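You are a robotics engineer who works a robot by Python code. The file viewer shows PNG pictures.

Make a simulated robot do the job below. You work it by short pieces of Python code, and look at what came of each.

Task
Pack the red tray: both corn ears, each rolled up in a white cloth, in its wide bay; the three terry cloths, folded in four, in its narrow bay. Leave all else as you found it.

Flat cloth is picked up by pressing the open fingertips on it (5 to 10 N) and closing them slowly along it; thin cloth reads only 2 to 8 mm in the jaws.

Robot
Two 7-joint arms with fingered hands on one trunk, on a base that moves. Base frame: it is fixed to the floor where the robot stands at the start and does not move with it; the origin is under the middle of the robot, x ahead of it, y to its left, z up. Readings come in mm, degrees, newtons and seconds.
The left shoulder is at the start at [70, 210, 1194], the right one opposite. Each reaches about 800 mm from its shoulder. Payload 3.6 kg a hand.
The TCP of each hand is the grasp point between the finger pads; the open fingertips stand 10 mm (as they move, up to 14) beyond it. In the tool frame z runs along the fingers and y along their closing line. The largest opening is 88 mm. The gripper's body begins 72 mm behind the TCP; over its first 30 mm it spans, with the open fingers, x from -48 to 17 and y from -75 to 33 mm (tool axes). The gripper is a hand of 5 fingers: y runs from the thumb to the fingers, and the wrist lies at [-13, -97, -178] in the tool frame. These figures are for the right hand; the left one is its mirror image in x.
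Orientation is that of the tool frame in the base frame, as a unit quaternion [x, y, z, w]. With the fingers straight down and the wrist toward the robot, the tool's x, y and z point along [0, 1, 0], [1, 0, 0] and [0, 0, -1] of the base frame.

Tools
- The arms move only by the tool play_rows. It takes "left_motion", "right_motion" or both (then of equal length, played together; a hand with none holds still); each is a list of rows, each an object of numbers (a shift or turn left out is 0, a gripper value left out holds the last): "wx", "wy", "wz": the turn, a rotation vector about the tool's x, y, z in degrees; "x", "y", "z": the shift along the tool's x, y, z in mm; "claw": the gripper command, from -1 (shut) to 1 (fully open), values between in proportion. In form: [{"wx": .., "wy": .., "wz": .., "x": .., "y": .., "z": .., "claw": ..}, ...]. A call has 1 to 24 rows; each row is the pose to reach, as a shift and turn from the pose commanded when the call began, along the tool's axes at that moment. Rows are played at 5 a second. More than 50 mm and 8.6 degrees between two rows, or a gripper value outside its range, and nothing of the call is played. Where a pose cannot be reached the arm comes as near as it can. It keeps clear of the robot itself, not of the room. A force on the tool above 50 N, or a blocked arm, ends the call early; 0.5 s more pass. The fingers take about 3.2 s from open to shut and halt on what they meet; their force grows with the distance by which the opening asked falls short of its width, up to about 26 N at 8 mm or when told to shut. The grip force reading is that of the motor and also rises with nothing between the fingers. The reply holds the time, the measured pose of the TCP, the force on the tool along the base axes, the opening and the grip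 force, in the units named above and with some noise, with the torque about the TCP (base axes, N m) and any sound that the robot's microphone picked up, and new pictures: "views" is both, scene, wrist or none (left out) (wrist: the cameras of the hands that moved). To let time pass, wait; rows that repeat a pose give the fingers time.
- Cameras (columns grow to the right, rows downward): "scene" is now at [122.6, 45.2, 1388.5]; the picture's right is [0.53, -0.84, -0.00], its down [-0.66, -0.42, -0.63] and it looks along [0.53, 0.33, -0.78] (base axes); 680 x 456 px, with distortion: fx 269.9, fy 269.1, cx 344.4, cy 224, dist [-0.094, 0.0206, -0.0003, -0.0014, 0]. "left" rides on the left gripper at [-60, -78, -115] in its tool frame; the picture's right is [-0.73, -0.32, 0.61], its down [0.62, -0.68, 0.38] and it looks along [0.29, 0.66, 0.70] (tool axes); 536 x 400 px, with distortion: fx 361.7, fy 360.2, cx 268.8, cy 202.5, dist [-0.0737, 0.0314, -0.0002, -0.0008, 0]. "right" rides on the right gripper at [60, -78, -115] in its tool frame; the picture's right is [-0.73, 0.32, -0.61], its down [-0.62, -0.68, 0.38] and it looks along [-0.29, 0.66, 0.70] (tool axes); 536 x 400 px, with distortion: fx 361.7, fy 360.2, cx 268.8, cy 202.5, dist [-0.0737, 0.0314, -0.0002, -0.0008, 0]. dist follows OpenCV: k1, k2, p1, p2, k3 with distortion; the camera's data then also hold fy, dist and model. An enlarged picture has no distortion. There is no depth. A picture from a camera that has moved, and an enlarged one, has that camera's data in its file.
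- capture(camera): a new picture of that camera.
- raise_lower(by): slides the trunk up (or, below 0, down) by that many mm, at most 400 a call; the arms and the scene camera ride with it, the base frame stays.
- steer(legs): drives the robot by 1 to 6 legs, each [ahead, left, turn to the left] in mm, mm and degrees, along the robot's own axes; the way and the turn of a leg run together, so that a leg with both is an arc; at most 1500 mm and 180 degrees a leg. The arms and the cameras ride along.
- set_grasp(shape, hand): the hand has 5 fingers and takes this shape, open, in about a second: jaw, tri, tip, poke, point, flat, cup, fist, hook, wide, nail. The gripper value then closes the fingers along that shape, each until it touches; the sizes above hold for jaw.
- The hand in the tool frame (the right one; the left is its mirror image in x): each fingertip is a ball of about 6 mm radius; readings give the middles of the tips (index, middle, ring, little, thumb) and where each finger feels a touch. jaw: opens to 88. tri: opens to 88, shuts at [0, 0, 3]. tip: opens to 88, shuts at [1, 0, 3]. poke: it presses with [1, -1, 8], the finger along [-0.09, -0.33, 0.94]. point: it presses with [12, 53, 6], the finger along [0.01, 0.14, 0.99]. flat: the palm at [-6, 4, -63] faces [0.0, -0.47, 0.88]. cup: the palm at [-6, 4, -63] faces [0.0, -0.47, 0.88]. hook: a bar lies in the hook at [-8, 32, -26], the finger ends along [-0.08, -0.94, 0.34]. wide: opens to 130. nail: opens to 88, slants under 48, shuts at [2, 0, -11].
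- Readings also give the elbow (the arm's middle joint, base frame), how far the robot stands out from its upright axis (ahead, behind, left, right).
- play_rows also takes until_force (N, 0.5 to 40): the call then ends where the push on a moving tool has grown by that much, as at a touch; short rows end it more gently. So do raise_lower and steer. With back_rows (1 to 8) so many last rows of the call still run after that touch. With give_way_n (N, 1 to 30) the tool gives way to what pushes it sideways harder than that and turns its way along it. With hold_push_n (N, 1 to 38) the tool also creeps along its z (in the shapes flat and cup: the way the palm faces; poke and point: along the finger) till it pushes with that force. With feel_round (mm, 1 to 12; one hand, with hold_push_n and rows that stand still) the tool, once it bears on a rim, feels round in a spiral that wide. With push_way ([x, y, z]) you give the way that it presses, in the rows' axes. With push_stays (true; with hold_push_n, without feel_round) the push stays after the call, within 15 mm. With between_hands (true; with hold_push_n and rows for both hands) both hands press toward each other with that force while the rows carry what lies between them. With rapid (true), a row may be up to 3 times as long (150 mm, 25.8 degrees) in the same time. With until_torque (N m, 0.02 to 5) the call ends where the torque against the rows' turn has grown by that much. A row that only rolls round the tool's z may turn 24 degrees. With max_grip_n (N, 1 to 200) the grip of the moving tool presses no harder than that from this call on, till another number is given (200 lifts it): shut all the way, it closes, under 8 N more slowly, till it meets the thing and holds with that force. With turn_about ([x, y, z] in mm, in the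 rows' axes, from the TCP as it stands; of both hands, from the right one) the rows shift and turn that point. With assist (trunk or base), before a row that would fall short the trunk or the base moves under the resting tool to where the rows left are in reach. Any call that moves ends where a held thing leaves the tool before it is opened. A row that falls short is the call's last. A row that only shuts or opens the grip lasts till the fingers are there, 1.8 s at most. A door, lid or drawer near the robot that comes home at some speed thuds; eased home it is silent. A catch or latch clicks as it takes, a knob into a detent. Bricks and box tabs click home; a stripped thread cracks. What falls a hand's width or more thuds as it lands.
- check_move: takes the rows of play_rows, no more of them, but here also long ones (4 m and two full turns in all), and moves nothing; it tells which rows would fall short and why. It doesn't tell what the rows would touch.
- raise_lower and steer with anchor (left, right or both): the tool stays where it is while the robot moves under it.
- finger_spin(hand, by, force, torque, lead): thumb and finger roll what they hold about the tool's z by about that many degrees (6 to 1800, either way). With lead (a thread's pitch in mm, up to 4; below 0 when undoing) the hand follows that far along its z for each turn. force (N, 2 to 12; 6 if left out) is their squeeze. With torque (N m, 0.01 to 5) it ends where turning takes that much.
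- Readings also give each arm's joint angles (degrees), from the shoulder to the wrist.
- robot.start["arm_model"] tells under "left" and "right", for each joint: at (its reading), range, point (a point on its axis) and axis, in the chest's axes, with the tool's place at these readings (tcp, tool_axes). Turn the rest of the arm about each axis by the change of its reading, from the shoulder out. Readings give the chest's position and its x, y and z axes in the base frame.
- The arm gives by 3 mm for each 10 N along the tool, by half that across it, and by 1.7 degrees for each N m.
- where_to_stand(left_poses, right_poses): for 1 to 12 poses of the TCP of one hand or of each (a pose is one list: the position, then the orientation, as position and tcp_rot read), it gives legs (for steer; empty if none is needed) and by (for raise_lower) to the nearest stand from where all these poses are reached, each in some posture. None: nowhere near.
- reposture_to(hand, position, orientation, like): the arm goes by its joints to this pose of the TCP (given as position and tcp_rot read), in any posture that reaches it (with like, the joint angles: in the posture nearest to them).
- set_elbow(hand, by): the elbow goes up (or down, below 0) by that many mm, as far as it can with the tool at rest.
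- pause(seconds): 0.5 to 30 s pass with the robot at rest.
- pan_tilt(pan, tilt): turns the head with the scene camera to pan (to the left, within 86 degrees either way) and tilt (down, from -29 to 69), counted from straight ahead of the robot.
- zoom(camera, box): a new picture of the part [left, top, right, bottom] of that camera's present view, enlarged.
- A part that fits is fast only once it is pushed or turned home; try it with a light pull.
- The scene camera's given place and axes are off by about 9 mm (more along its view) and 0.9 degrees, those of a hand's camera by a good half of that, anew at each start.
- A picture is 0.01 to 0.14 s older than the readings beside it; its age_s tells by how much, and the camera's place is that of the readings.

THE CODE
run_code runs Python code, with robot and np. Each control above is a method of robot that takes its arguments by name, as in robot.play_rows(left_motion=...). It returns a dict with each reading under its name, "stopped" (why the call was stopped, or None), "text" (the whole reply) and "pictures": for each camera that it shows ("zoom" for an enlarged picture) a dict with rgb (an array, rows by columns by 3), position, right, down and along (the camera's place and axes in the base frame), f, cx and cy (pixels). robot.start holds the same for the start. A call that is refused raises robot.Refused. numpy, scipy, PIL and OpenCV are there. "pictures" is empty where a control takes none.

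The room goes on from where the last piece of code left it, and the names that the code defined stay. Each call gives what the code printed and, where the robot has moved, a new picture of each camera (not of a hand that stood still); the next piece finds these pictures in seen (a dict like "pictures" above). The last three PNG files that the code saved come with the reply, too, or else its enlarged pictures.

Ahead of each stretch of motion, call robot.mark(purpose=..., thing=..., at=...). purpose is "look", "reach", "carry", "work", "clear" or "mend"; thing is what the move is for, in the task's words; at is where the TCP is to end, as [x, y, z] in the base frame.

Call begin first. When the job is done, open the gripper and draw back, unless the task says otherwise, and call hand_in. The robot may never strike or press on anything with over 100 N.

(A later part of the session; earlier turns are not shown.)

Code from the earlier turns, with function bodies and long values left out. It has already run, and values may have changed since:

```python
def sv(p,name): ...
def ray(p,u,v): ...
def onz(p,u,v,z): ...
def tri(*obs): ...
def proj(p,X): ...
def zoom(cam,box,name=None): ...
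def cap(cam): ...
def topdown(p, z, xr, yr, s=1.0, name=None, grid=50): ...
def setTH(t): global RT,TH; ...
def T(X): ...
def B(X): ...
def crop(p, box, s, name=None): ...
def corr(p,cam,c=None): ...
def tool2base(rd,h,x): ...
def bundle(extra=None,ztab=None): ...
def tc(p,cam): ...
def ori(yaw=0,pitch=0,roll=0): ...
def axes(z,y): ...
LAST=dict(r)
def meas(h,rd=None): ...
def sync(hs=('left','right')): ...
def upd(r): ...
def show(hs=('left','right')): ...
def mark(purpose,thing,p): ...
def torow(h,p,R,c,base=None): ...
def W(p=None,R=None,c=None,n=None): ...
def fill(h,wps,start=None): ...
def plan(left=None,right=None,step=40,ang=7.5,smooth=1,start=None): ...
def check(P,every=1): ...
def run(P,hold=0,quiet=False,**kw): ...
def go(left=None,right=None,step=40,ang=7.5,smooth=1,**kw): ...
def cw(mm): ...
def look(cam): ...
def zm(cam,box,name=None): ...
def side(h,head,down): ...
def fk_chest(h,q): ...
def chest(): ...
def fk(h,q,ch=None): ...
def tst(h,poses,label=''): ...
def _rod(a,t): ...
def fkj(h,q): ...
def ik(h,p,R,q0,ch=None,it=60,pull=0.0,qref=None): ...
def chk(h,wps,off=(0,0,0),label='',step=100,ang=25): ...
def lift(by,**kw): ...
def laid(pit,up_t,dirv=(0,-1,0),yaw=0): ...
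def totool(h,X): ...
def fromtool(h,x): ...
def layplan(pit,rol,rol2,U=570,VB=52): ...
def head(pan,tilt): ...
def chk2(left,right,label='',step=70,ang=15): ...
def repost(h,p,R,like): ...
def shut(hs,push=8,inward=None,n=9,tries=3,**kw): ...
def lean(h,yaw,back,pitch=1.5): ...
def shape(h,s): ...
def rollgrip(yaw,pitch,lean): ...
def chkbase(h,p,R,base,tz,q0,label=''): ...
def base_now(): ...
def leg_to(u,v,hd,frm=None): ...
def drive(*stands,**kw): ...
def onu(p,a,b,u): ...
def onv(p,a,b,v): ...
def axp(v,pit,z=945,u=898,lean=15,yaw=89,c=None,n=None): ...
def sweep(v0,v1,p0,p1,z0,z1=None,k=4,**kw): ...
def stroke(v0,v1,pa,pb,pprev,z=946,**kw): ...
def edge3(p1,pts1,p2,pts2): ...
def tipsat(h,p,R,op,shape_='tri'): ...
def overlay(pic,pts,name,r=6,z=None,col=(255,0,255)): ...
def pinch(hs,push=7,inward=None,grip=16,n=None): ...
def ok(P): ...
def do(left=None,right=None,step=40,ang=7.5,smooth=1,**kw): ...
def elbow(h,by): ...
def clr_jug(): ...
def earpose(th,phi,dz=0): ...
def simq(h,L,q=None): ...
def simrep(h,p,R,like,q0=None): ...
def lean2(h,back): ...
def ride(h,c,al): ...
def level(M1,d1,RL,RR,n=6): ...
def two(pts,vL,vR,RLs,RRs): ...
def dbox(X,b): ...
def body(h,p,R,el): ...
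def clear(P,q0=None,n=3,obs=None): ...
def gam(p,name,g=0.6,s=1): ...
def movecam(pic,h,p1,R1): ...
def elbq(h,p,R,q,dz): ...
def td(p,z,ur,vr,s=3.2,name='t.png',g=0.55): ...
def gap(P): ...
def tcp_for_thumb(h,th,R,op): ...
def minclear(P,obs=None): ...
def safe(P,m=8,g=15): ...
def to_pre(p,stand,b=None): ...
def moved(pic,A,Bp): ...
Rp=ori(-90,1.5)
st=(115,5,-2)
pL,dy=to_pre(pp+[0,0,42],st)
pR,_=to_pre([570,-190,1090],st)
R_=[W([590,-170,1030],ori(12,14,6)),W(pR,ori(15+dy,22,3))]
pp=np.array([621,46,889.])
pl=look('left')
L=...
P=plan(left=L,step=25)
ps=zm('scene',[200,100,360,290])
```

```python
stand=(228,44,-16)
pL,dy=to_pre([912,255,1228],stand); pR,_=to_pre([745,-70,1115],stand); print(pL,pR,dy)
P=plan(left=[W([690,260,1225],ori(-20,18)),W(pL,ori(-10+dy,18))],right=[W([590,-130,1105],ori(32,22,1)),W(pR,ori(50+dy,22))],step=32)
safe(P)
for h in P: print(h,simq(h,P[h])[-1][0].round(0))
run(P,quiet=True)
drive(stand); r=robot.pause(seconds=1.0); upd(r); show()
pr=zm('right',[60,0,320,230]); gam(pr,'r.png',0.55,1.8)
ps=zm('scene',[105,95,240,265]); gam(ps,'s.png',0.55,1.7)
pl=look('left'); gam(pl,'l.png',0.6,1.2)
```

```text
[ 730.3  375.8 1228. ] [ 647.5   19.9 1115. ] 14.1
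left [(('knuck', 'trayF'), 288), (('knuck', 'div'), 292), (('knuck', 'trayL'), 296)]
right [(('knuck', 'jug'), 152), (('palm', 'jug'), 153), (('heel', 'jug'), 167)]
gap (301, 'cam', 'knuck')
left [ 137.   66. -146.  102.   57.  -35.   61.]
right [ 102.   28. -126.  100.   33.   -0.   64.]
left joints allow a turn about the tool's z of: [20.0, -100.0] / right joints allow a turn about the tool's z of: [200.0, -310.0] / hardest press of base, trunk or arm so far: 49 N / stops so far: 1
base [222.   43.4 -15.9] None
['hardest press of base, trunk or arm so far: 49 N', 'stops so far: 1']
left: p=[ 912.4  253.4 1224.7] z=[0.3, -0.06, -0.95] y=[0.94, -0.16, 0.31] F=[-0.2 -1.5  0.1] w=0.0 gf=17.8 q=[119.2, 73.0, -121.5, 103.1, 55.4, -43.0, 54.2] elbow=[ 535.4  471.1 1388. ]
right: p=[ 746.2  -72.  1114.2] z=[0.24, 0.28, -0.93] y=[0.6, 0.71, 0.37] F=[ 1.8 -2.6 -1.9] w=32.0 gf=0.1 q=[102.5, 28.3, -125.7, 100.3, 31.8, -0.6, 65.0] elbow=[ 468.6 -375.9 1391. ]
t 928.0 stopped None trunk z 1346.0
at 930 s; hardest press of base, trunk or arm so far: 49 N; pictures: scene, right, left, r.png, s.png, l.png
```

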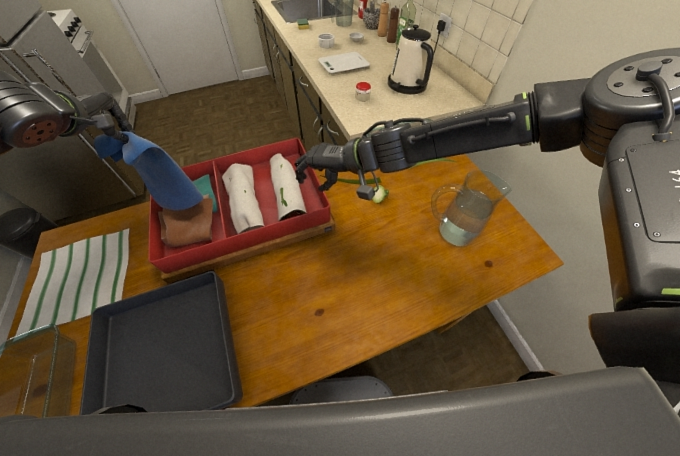

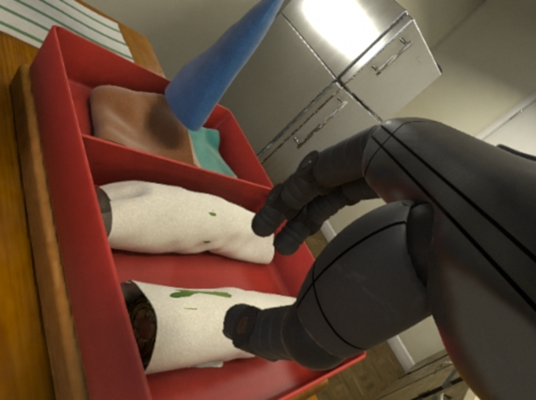

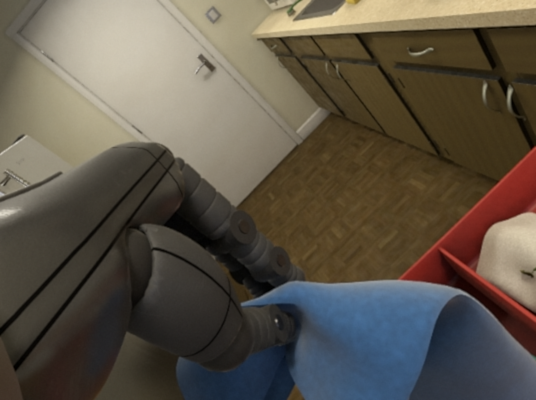

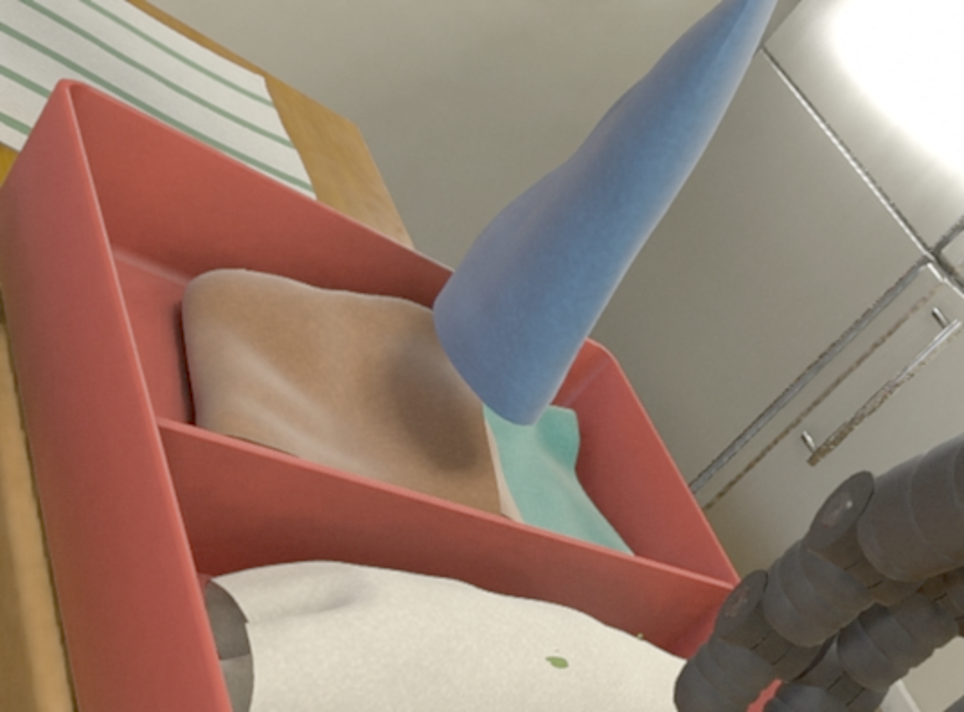

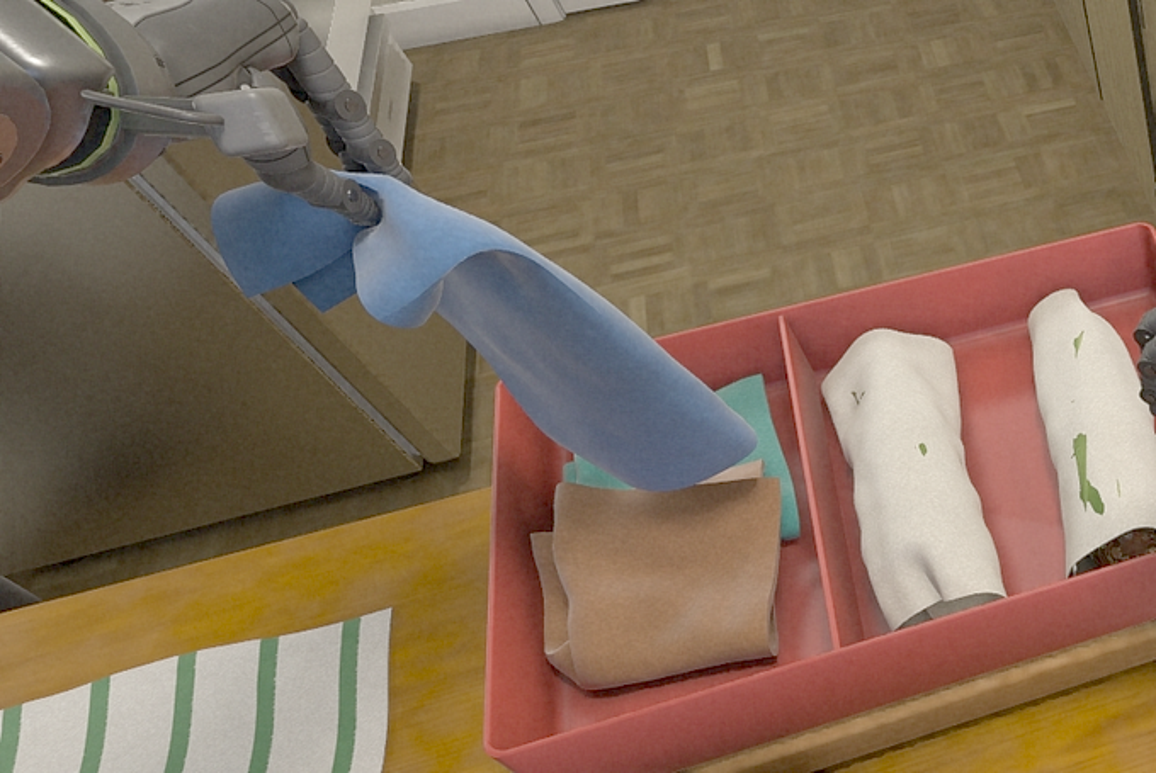

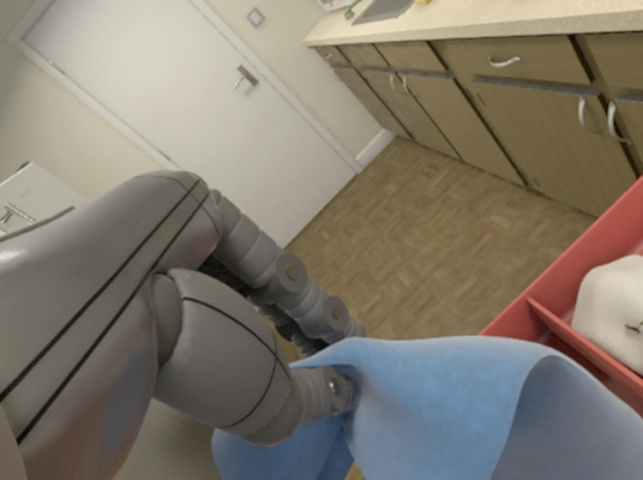

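```python
print('spine',tri((ps,752/1.7,447/1.7),(pr,515/1.8,420/1.8)))
for z in (980,990,1000):
    print(z,'scene',[onz(ps,u/1.7,v/1.7,z)[:2].round().tolist() for u,v in [(745,420),(756,440),(735,467),(700,485),(660,491),(620,478),(570,448)]])
    print(z,'right',[onz(pr,u/1.8,v/1.8,z)[:2].round().tolist() for u,v in [(545,408),(525,424),(495,410),(465,380),(440,338),(435,305)]])
z1=zm('right',[140,40,250,150]); gam(z1,'r.png',0.5,1.8)
```

```text
spine (array([ 902.8,  178.6, 1015.4]), [3.8, 3.8])
980 scene [[972.0, 193.0], [952.0, 188.0], [932.0, 202.0], [924.0, 224.0], [928.0, 247.0], [948.0, 271.0], [986.0, 301.0]]
980 right [[978.0, 256.0], [956.0, 235.0], [938.0, 236.0], [926.0, 250.0], [921.0, 277.0], [928.0, 305.0]]
990 scene [[961.0, 190.0], [941.0, 184.0], [922.0, 198.0], [914.0, 220.0], [917.0, 243.0], [937.0, 266.0], [974.0, 296.0]]
990 right [[962.0, 238.0], [941.0, 218.0], [924.0, 219.0], [912.0, 233.0], [908.0, 258.0], [914.0, 285.0]]
1000 scene [[950.0, 186.0], [930.0, 181.0], [911.0, 195.0], [904.0, 216.0], [907.0, 239.0], [926.0, 261.0], [963.0, 290.0]]
1000 right [[946.0, 221.0], [925.0, 201.0], [909.0, 202.0], [898.0, 215.0], [894.0, 239.0], [900.0, 265.0]]
at 933 s; hardest press of base, trunk or arm so far: 49 N; pictures: r.png
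```

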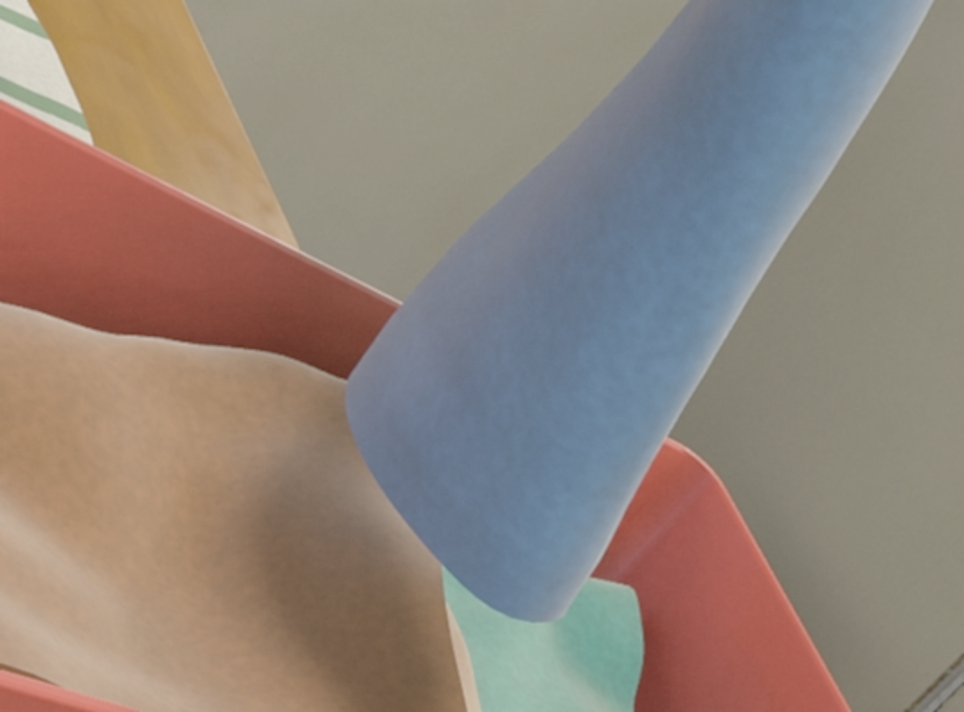

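```python
mark('work','blue terry cloth',[876,256,990])
L=[W([929,270,1210],ori(2,20)),W([928,270,1190],ori(4,20),n=3),W([917,270,1175],ori(4,20)),W([899,269,1150],ori(4,20)),W([879,268,1123],ori(3,19)),W([857,266,1098],ori(2,18))]
P=plan(left=L,step=11,ang=4)
safe(P)
run(P,hold=2)
pr=zm('right',[70,0,290,200]); gam(pr,'r.png',0.5,1.6)
ps=zm('scene',[110,150,240,285]); gam(ps,'s.png',0.55,1.6)
pl=look('left'); gam(pl,'l.png',0.55,1.4)
```

```text
left [(('palm', 'trayF'), 159), (('knuck', 'trayL'), 165), (('knuck', 'trayF'), 167)]
gap (256, 'cam', 'knuck')
left_mean force: [0.88, -1.29, 0.28] / right_mean force: [2.49, -1.72, -1.64] / left joints allow a turn about the tool's z of: [30.0, -110.0] / hardest press of base, trunk or arm so far: 49 N / stops so far: 1
left: p=[ 857.8  265.7 1097.5] z=[0.31, 0.01, -0.95] y=[0.95, 0.04, 0.31] F=[ 0.8 -1.8  0.3] w=0.0 gf=18.2 q=[100.6, 75.9, -123.2, 114.6, 20.3, -51.7, 91.9] elbow=[ 531.2  478.4 1350. ]
t 936.8 stopped None trunk z 1347.4
at 937 s; hardest press of base, trunk or arm so far: 49 N; pictures: scene, left, r.png, s.png, l.png
```

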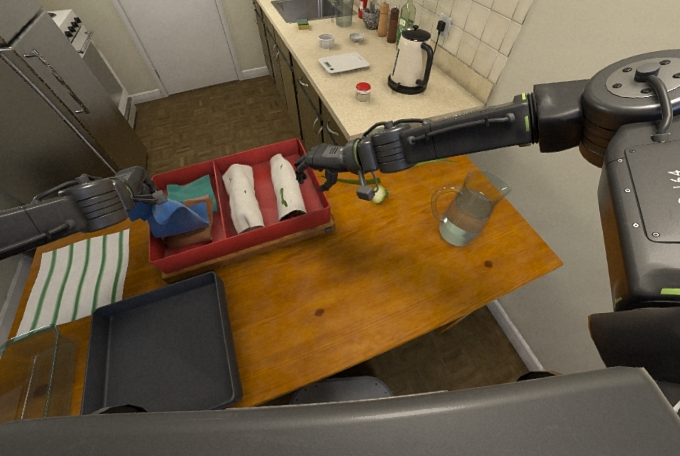

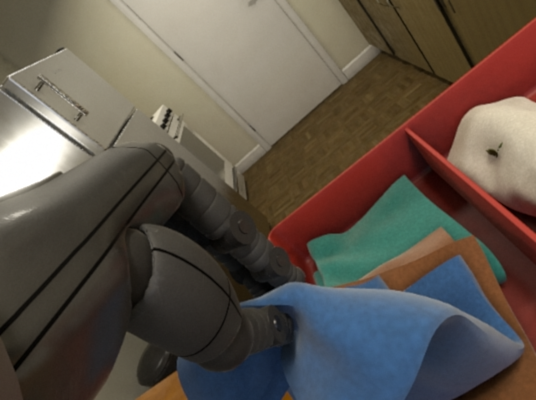

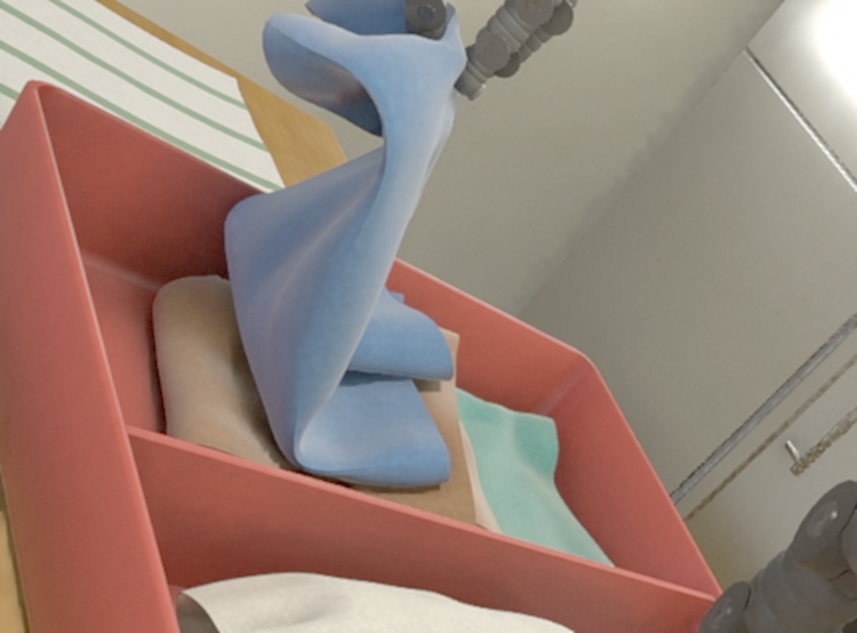

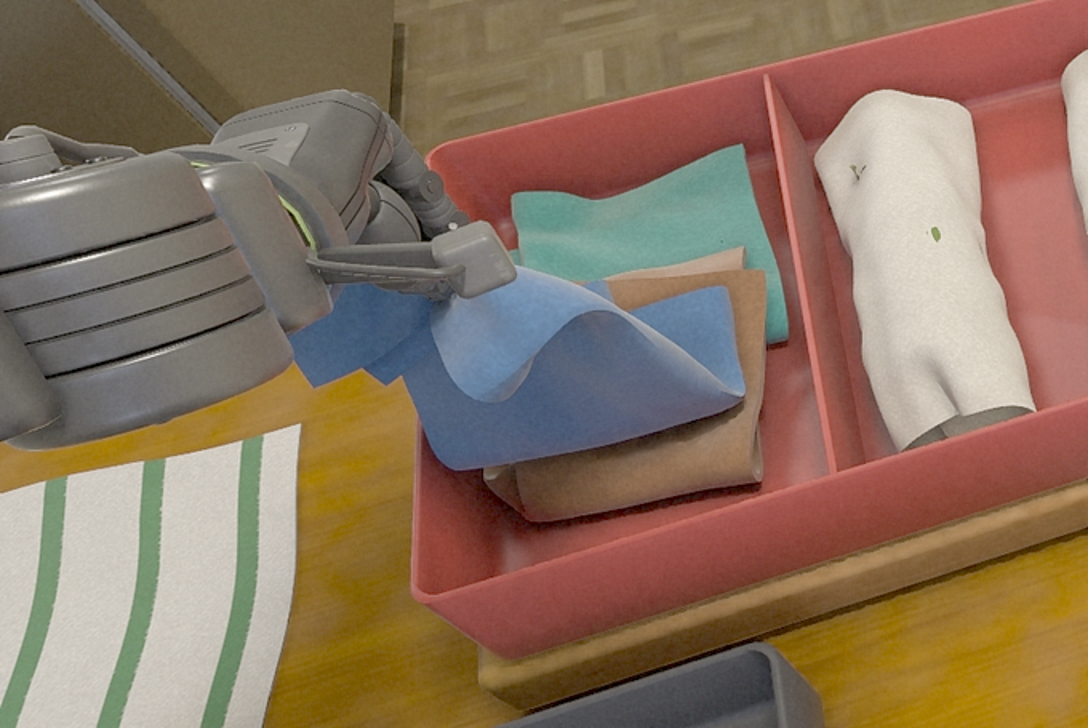

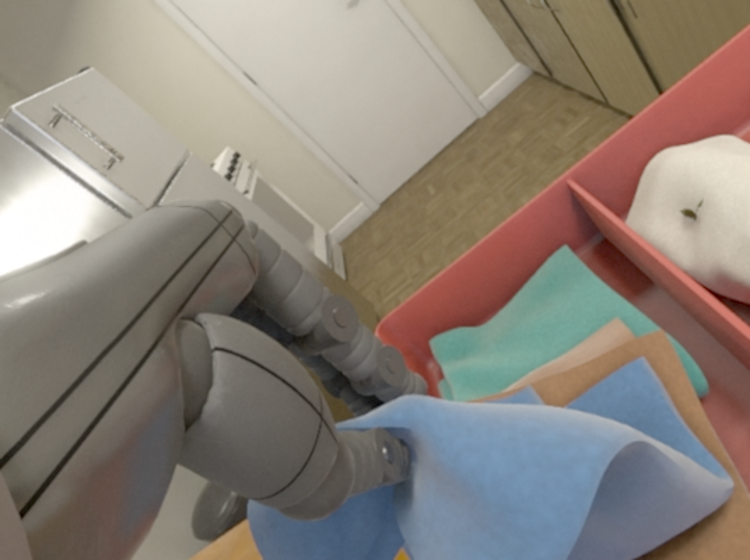

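```python
z1=zm('right',[130,70,220,160]); gam(z1,'r.png',0.5,2)
z2=zm('left',[330,230,536,400]); gam(z2,'l.png',0.5,1.5)
print('spine',tri((ps,724/1.6,287/1.6),(pl,643/1.4,358/1.4)))
print('pleat',tri((ps,606/1.6,282/1.6),(pl,533/1.4,390/1.4)),tri((ps,606/1.6,282/1.6),(pr,452/1.6,370/1.6)))
print('bend R',tri((ps,743/1.6,398/1.6),(pr,297/1.6,463/1.6)),'bend L',tri((ps,452/1.6,468/1.6),(pr,228/1.6,210/1.6)))
```

```text
spine (array([917.5, 200.7, 969.4]), [0.2, 0.2])
pleat (array([924.3, 252.4, 986.6]), [0.4, 0.4]) (array([924. , 251.2, 989. ]), [1.2, 1.2])
bend R (array([858.5, 203.8, 949.1]), [1.8, 1.8]) bend L (array([846.4, 333.3, 970. ]), [1.8, 1.8])
at 937 s; hardest press of base, trunk or arm so far: 49 N; pictures: r.png, l.png
```

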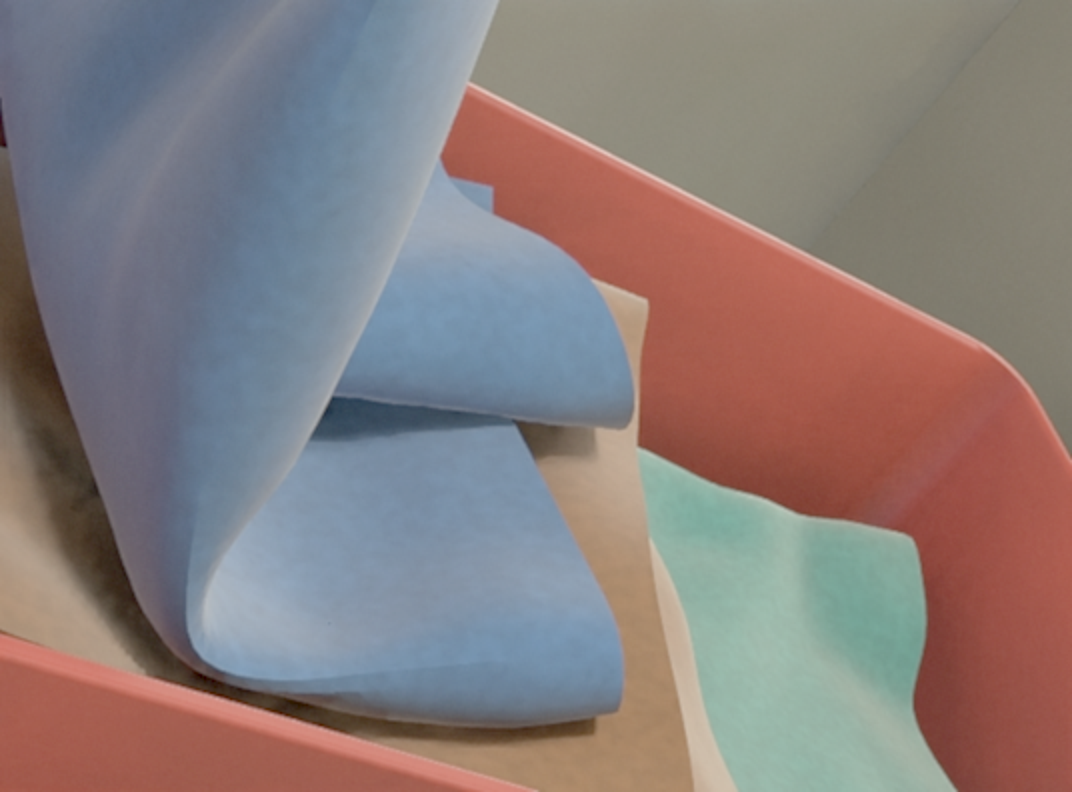

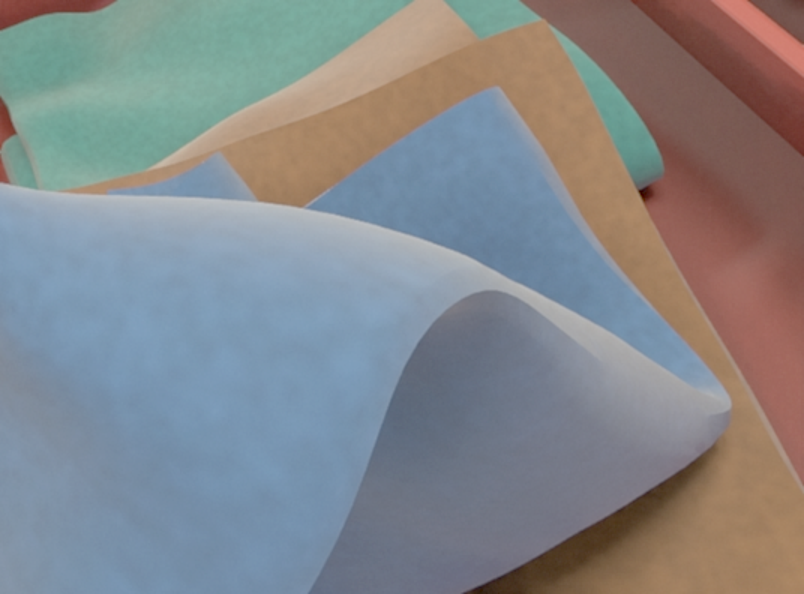

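```python
L=[W([829,262,1082],ori(2,17)),W([803,259,1063],ori(1,16)),W([786,257,1044],ori(0,14))]
P=plan(left=L,step=9,ang=4)
safe(P)
run(P,hold=2)
pr=zm('right',[40,0,260,200]); gam(pr,'r.png',0.5,1.6)
ps=zm('scene',[110,150,240,285]); gam(ps,'s.png',0.55,1.6)
pl=look('left'); gam(pl,'l.png',0.55,1.6)
```

```text
left [(('knuck', 'trayF'), 106), (('palm', 'trayF'), 110), (('knuck', 'trayL'), 118)]
gap (255, 'cam', 'knuck')
left_mean force: [0.8, -1.15, 0.43] / right_mean force: [2.46, -1.66, -1.64] / left joints allow a turn about the tool's z of: [40.0, -30.0] / hardest press of base, trunk or arm so far: 49 N / stops so far: 1
left: p=[ 786.7  257.3 1043.6] z=[0.24, -0.0, -0.97] y=[0.97, 0.0, 0.24] F=[ 0.7 -1.2  0.3] w=0.0 gf=18.0 q=[90.3, 80.2, -122.3, 124.1, 11.2, -54.8, 97.3] elbow=[ 510.6  490.4 1330. ]
t 940.4 stopped None trunk z 1345.0
at 942 s; hardest press of base, trunk or arm so far: 49 N; pictures: scene, left, r.png, s.png, l.png
```

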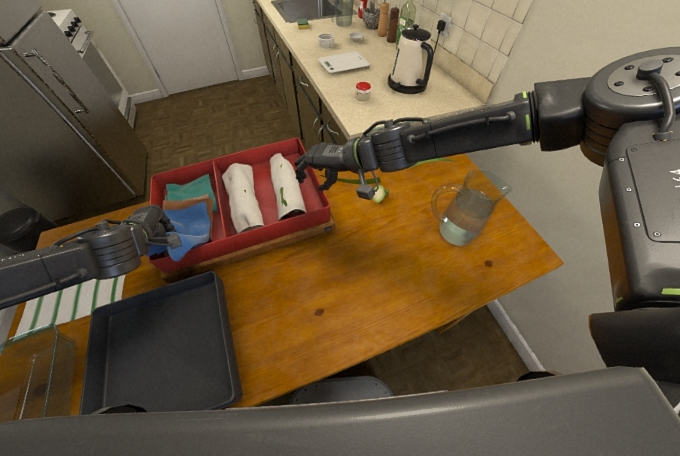

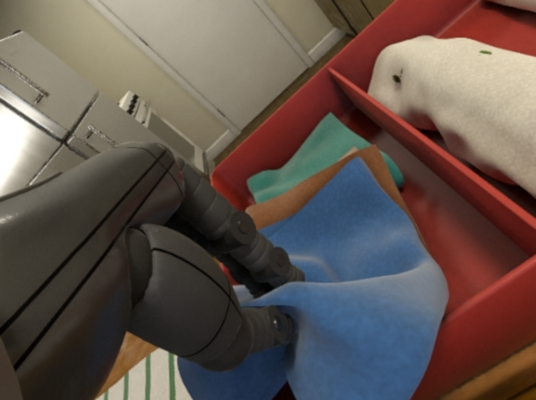

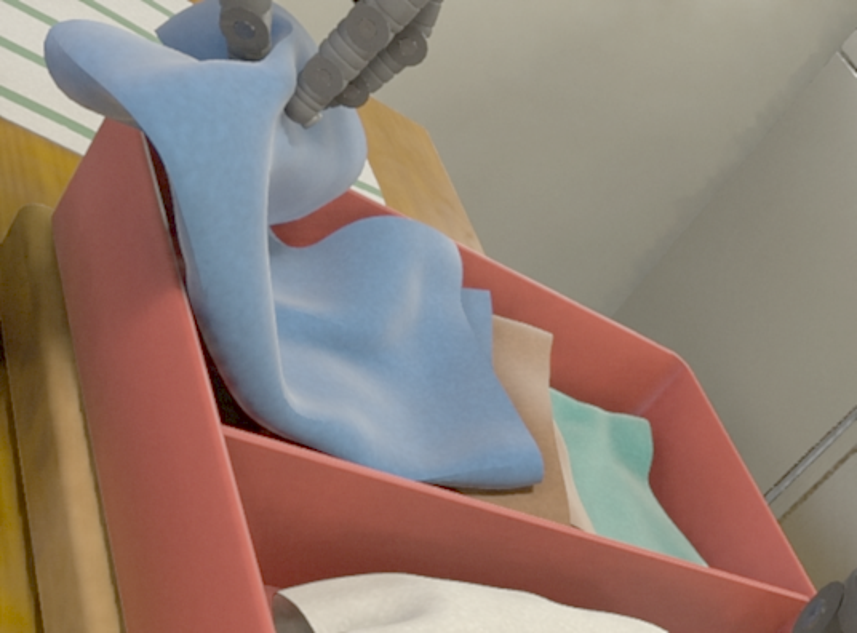

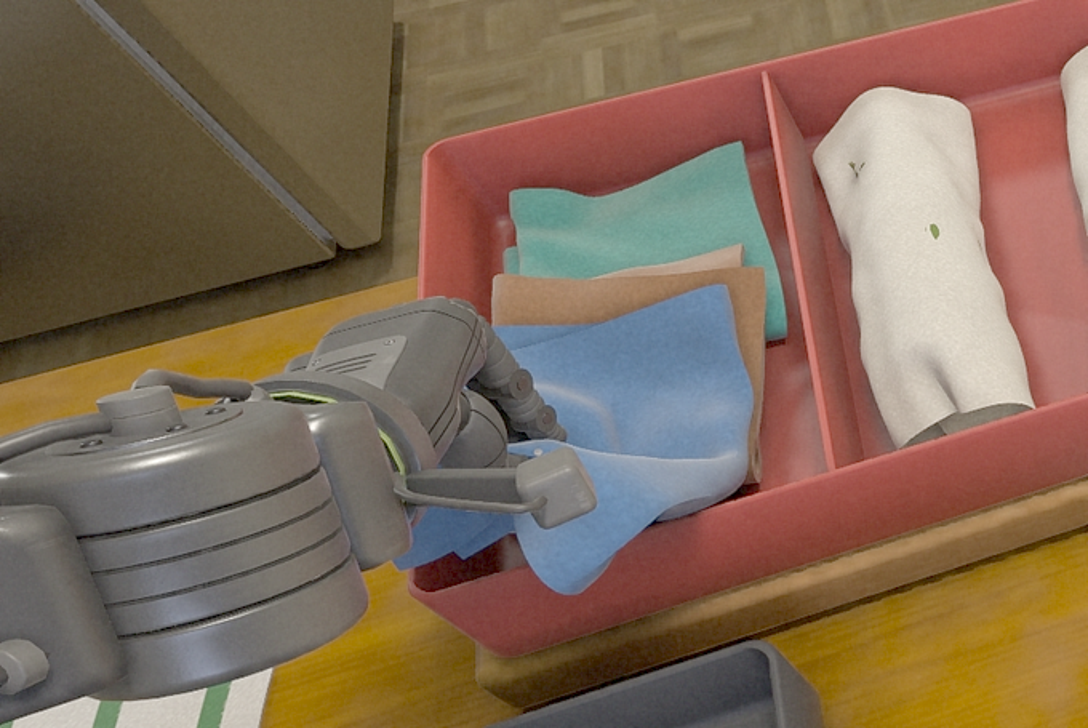

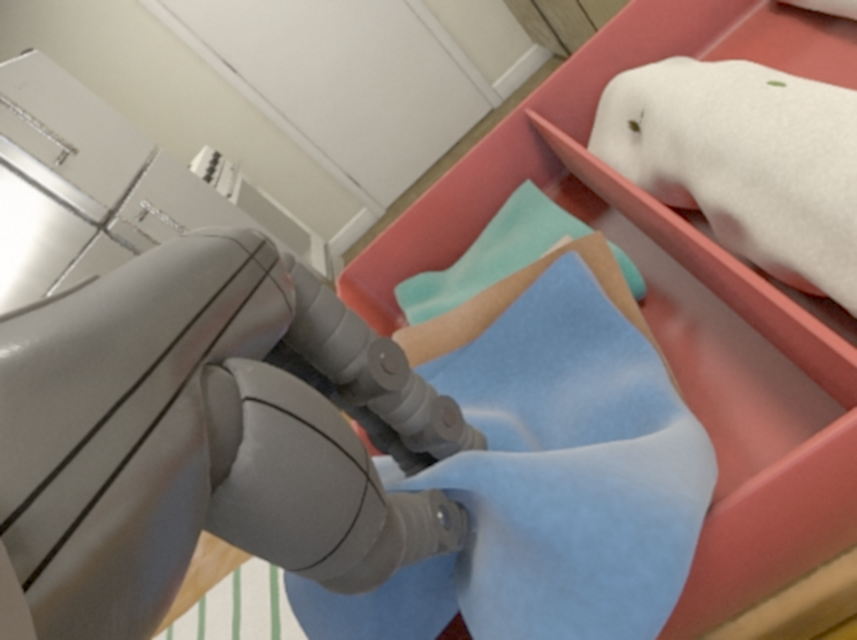

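```python
show(('left',))
pr=zm('right',[40,0,260,200]); ps=zm('scene',[110,150,240,285]); pl=look('left')
print('spine',tri((ps,724/1.6,285/1.6),(pl,573/1.6,252/1.6)))
print('low corner',tri((ps,492/1.6,325/1.6),(pr,490/1.6,290/1.6)))
for u,v in [(455,243),(420,222),(385,215),(340,225),(300,247),(365,150),(340,195)]:
    print((u,v),[onv(pr,u/1.6,v/1.6,vv).round().tolist() for vv in (320,342)])
z1=zm('right',[90,30,200,140]); gam(z1,'r.png',0.5,2)
```

```text
left: p=[ 786.7  257.3 1043.6] z=[0.24, -0.0, -0.97] y=[0.97, 0.0, 0.24] F=[ 0.7 -1.2  0.3] w=0.0 gf=18.0 q=[90.3, 80.2, -122.3, 124.1, 11.2, -54.8, 97.3] elbow=[ 510.6  490.4 1330. ]
t 940.4 stopped None trunk z 1345.0
spine (array([915. , 199.9, 971.8]), [1.0, 1.0])
low corner (array([915.1, 307.1, 985.1]), [0.9, 0.9])
(455, 243) [[896.0, 320.0, 992.0], [910.0, 342.0, 983.0]]
(420, 222) [[878.0, 320.0, 994.0], [890.0, 342.0, 984.0]]
(385, 215) [[863.0, 320.0, 989.0], [875.0, 342.0, 979.0]]
(340, 225) [[850.0, 320.0, 975.0], [861.0, 342.0, 965.0]]
(300, 247) [[842.0, 320.0, 958.0], [852.0, 342.0, 946.0]]
(365, 150) [[842.0, 320.0, 1010.0], [852.0, 342.0, 1001.0]]
(340, 195) [[843.0, 320.0, 988.0], [854.0, 342.0, 977.0]]
at 943 s; hardest press of base, trunk or arm so far: 49 N; pictures: r.png
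```

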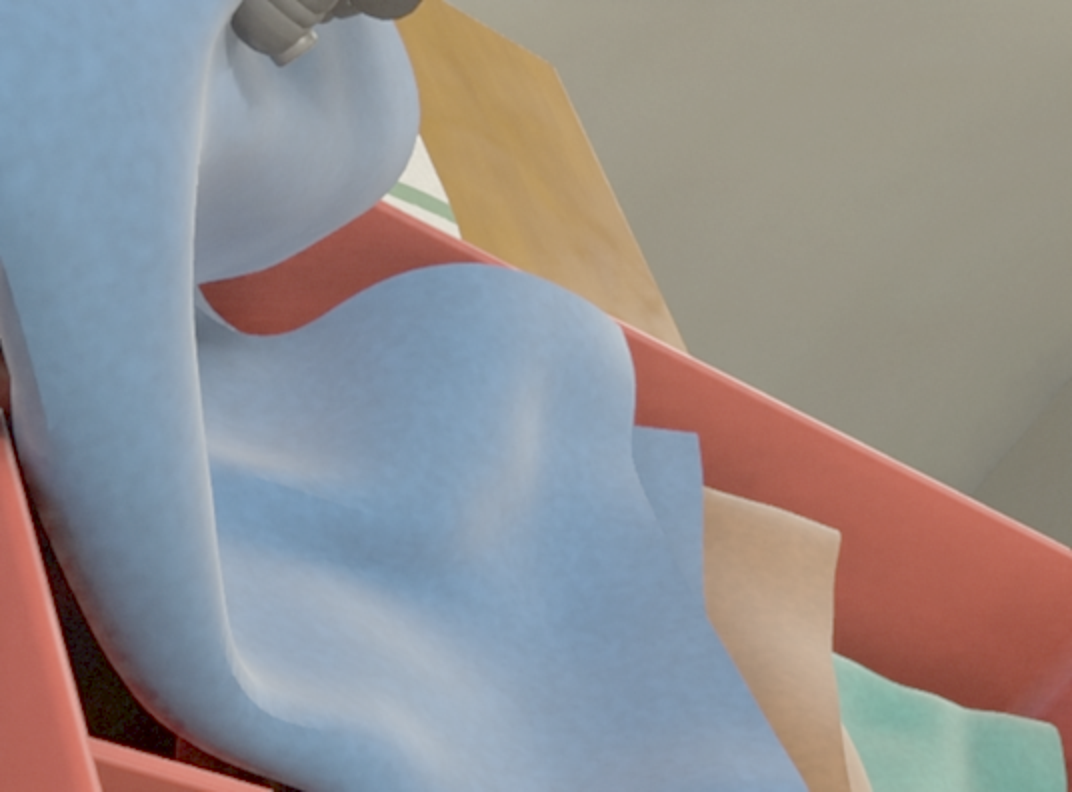

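```python
L=[W([800,255,1032],ori(0,12)),W([826,254,1016],ori(0,8)),W([847,253,1001],ori(0,4)),W([860,253,990],ori(0,1))]
P=plan(left=L,step=9,ang=4)
safe(P)
mark('work','blue terry cloth',[860,253,990])
run(P,hold=2)
pr=zm('right',[50,10,250,190]); gam(pr,'r.png',0.5,1.6)
ps=zm('scene',[125,175,240,285]); gam(ps,'s.png',0.55,1.6)
pl=look('left'); gam(pl,'l.png',0.55,1.4)
```

```text
left [(('palm', 'trayF'), 71), (('knuck', 'trayL'), 73), (('knuck', 'trayF'), 82)]
gap (252, 'cam', 'knuck')
left_mean force: [-0.21, -0.63, -0.17] / right_mean force: [2.71, -1.34, -1.45] / left joints allow a turn about the tool's z of: [30.0, -110.0] / hardest press of base, trunk or arm so far: 49 N / stops so far: 1
left: p=[861.  253.4 989.5] z=[0.02, 0.0, -1.0] y=[1.0, -0.0, 0.02] F=[-0.6 -0.6  0.2] w=0.0 gf=18.1 q=[89.1, 63.6, -122.3, 96.2, 38.3, -40.6, 82.5] elbow=[ 579.3  435.  1327. ]
t 945.4 stopped None trunk z 1345.1
at 946 s; hardest press of base, trunk or arm so far: 49 N; pictures: scene, left, r.png, s.png, l.png
```

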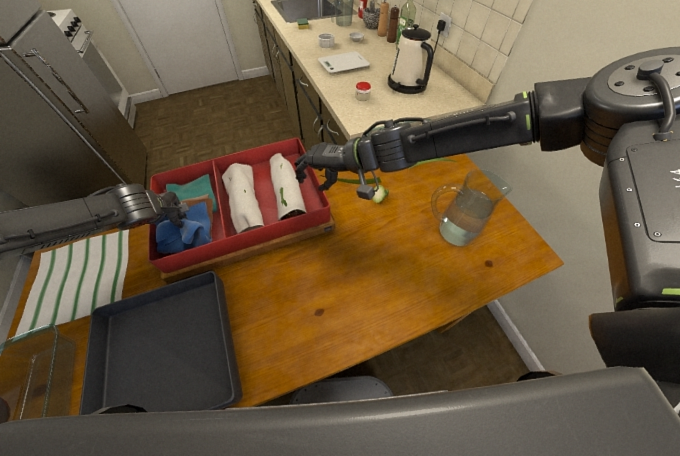

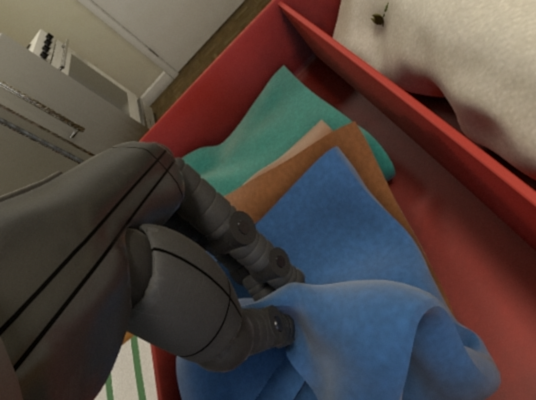

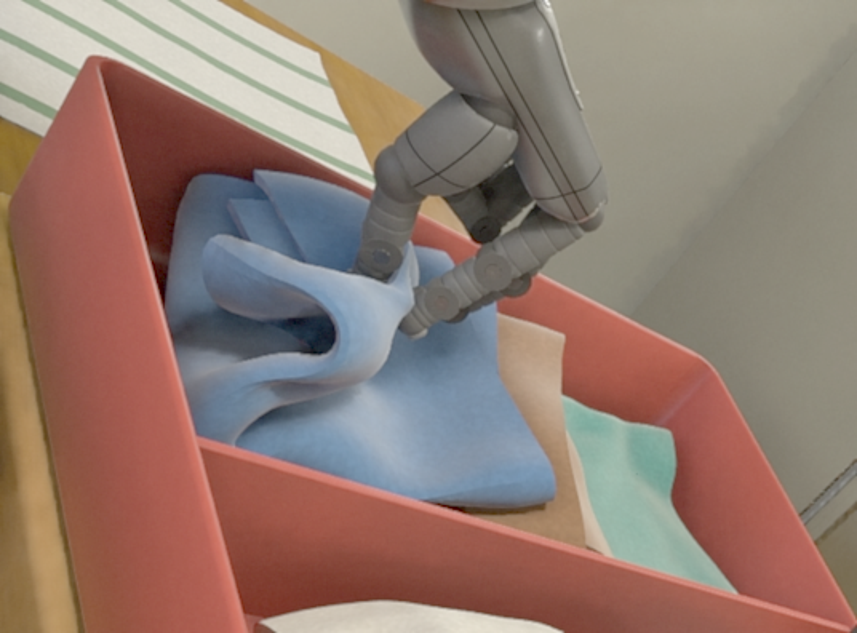

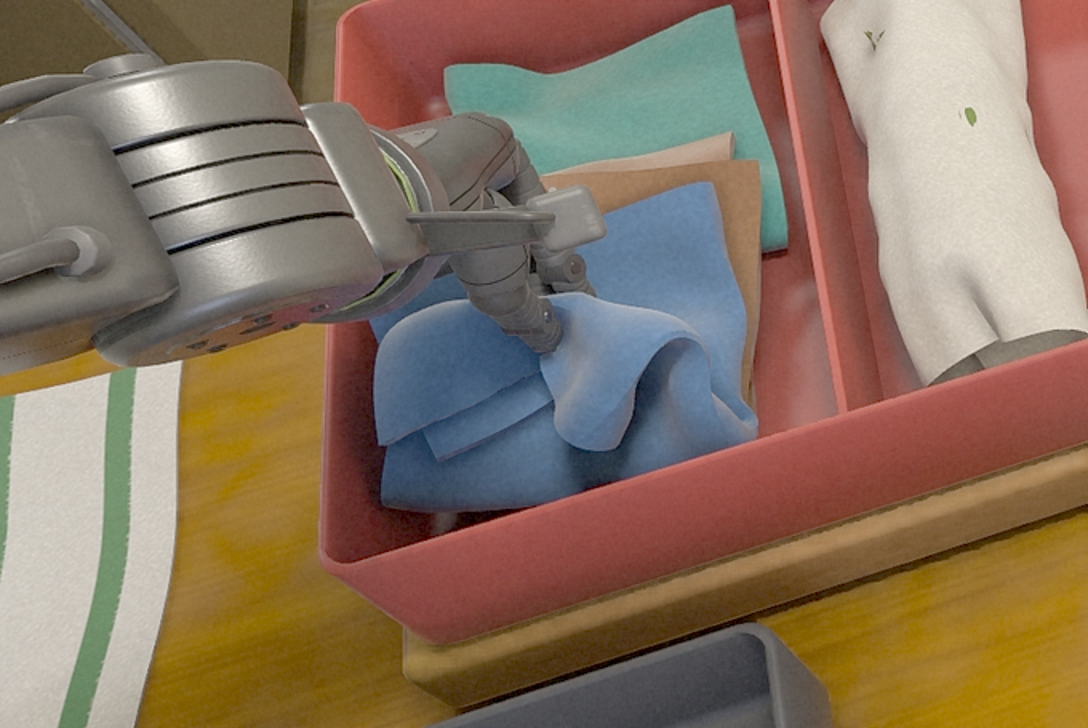

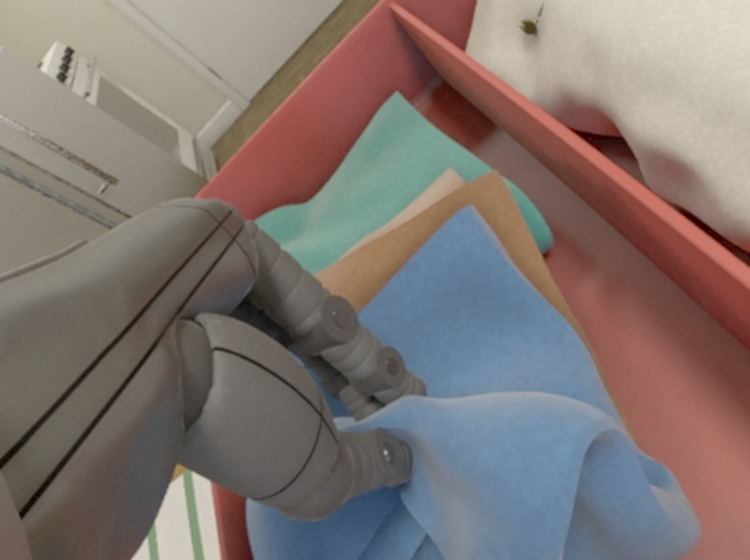

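```python
R0=ori(0,1)
L=[W([861,253,991],R0,cw(40),n=8),W([872,253,1014],R0,cw(50),n=3),W([892,250,1050],ori(0,10),cw(66),n=4)]
P=plan(left=L,step=10,ang=4)
safe(P)
mark('clear','blue terry cloth',[892,250,1050])
run(P,hold=3)
pr=zm('right',[50,10,250,190]); gam(pr,'r.png',0.5,1.6)
ps=zm('scene',[135,180,235,280]); gam(ps,'s.png',0.55,1.8)
pl=look('left'); gam(pl,'l.png',0.55,1.4)
```

```text
left [(('palm', 'trayF'), 71), (('knuck', 'trayL'), 74), (('knuck', 'trayF'), 84)]
gap (246, 'cam', 'knuck')
left_mean force: [0.31, -0.89, 0.14] / right_mean force: [2.43, -1.6, -1.4] / left joints allow a turn about the tool's z of: [30.0, -110.0] / hardest press of base, trunk or arm so far: 49 N / stops so far: 1
left: p=[ 893.5  250.2 1049.6] z=[0.17, -0.0, -0.99] y=[0.99, -0.0, 0.17] F=[ 0.2 -0.8 -0.1] w=67.7 gf=0.1 q=[93.9, 65.7, -120.1, 98.8, 32.9, -43.0, 84.2] elbow=[ 572.9  442.  1341. ]
t 950.7 stopped None trunk z 1345.2
at 951 s; hardest press of base, trunk or arm so far: 49 N; pictures: scene, left, r.png, s.png, l.png
```

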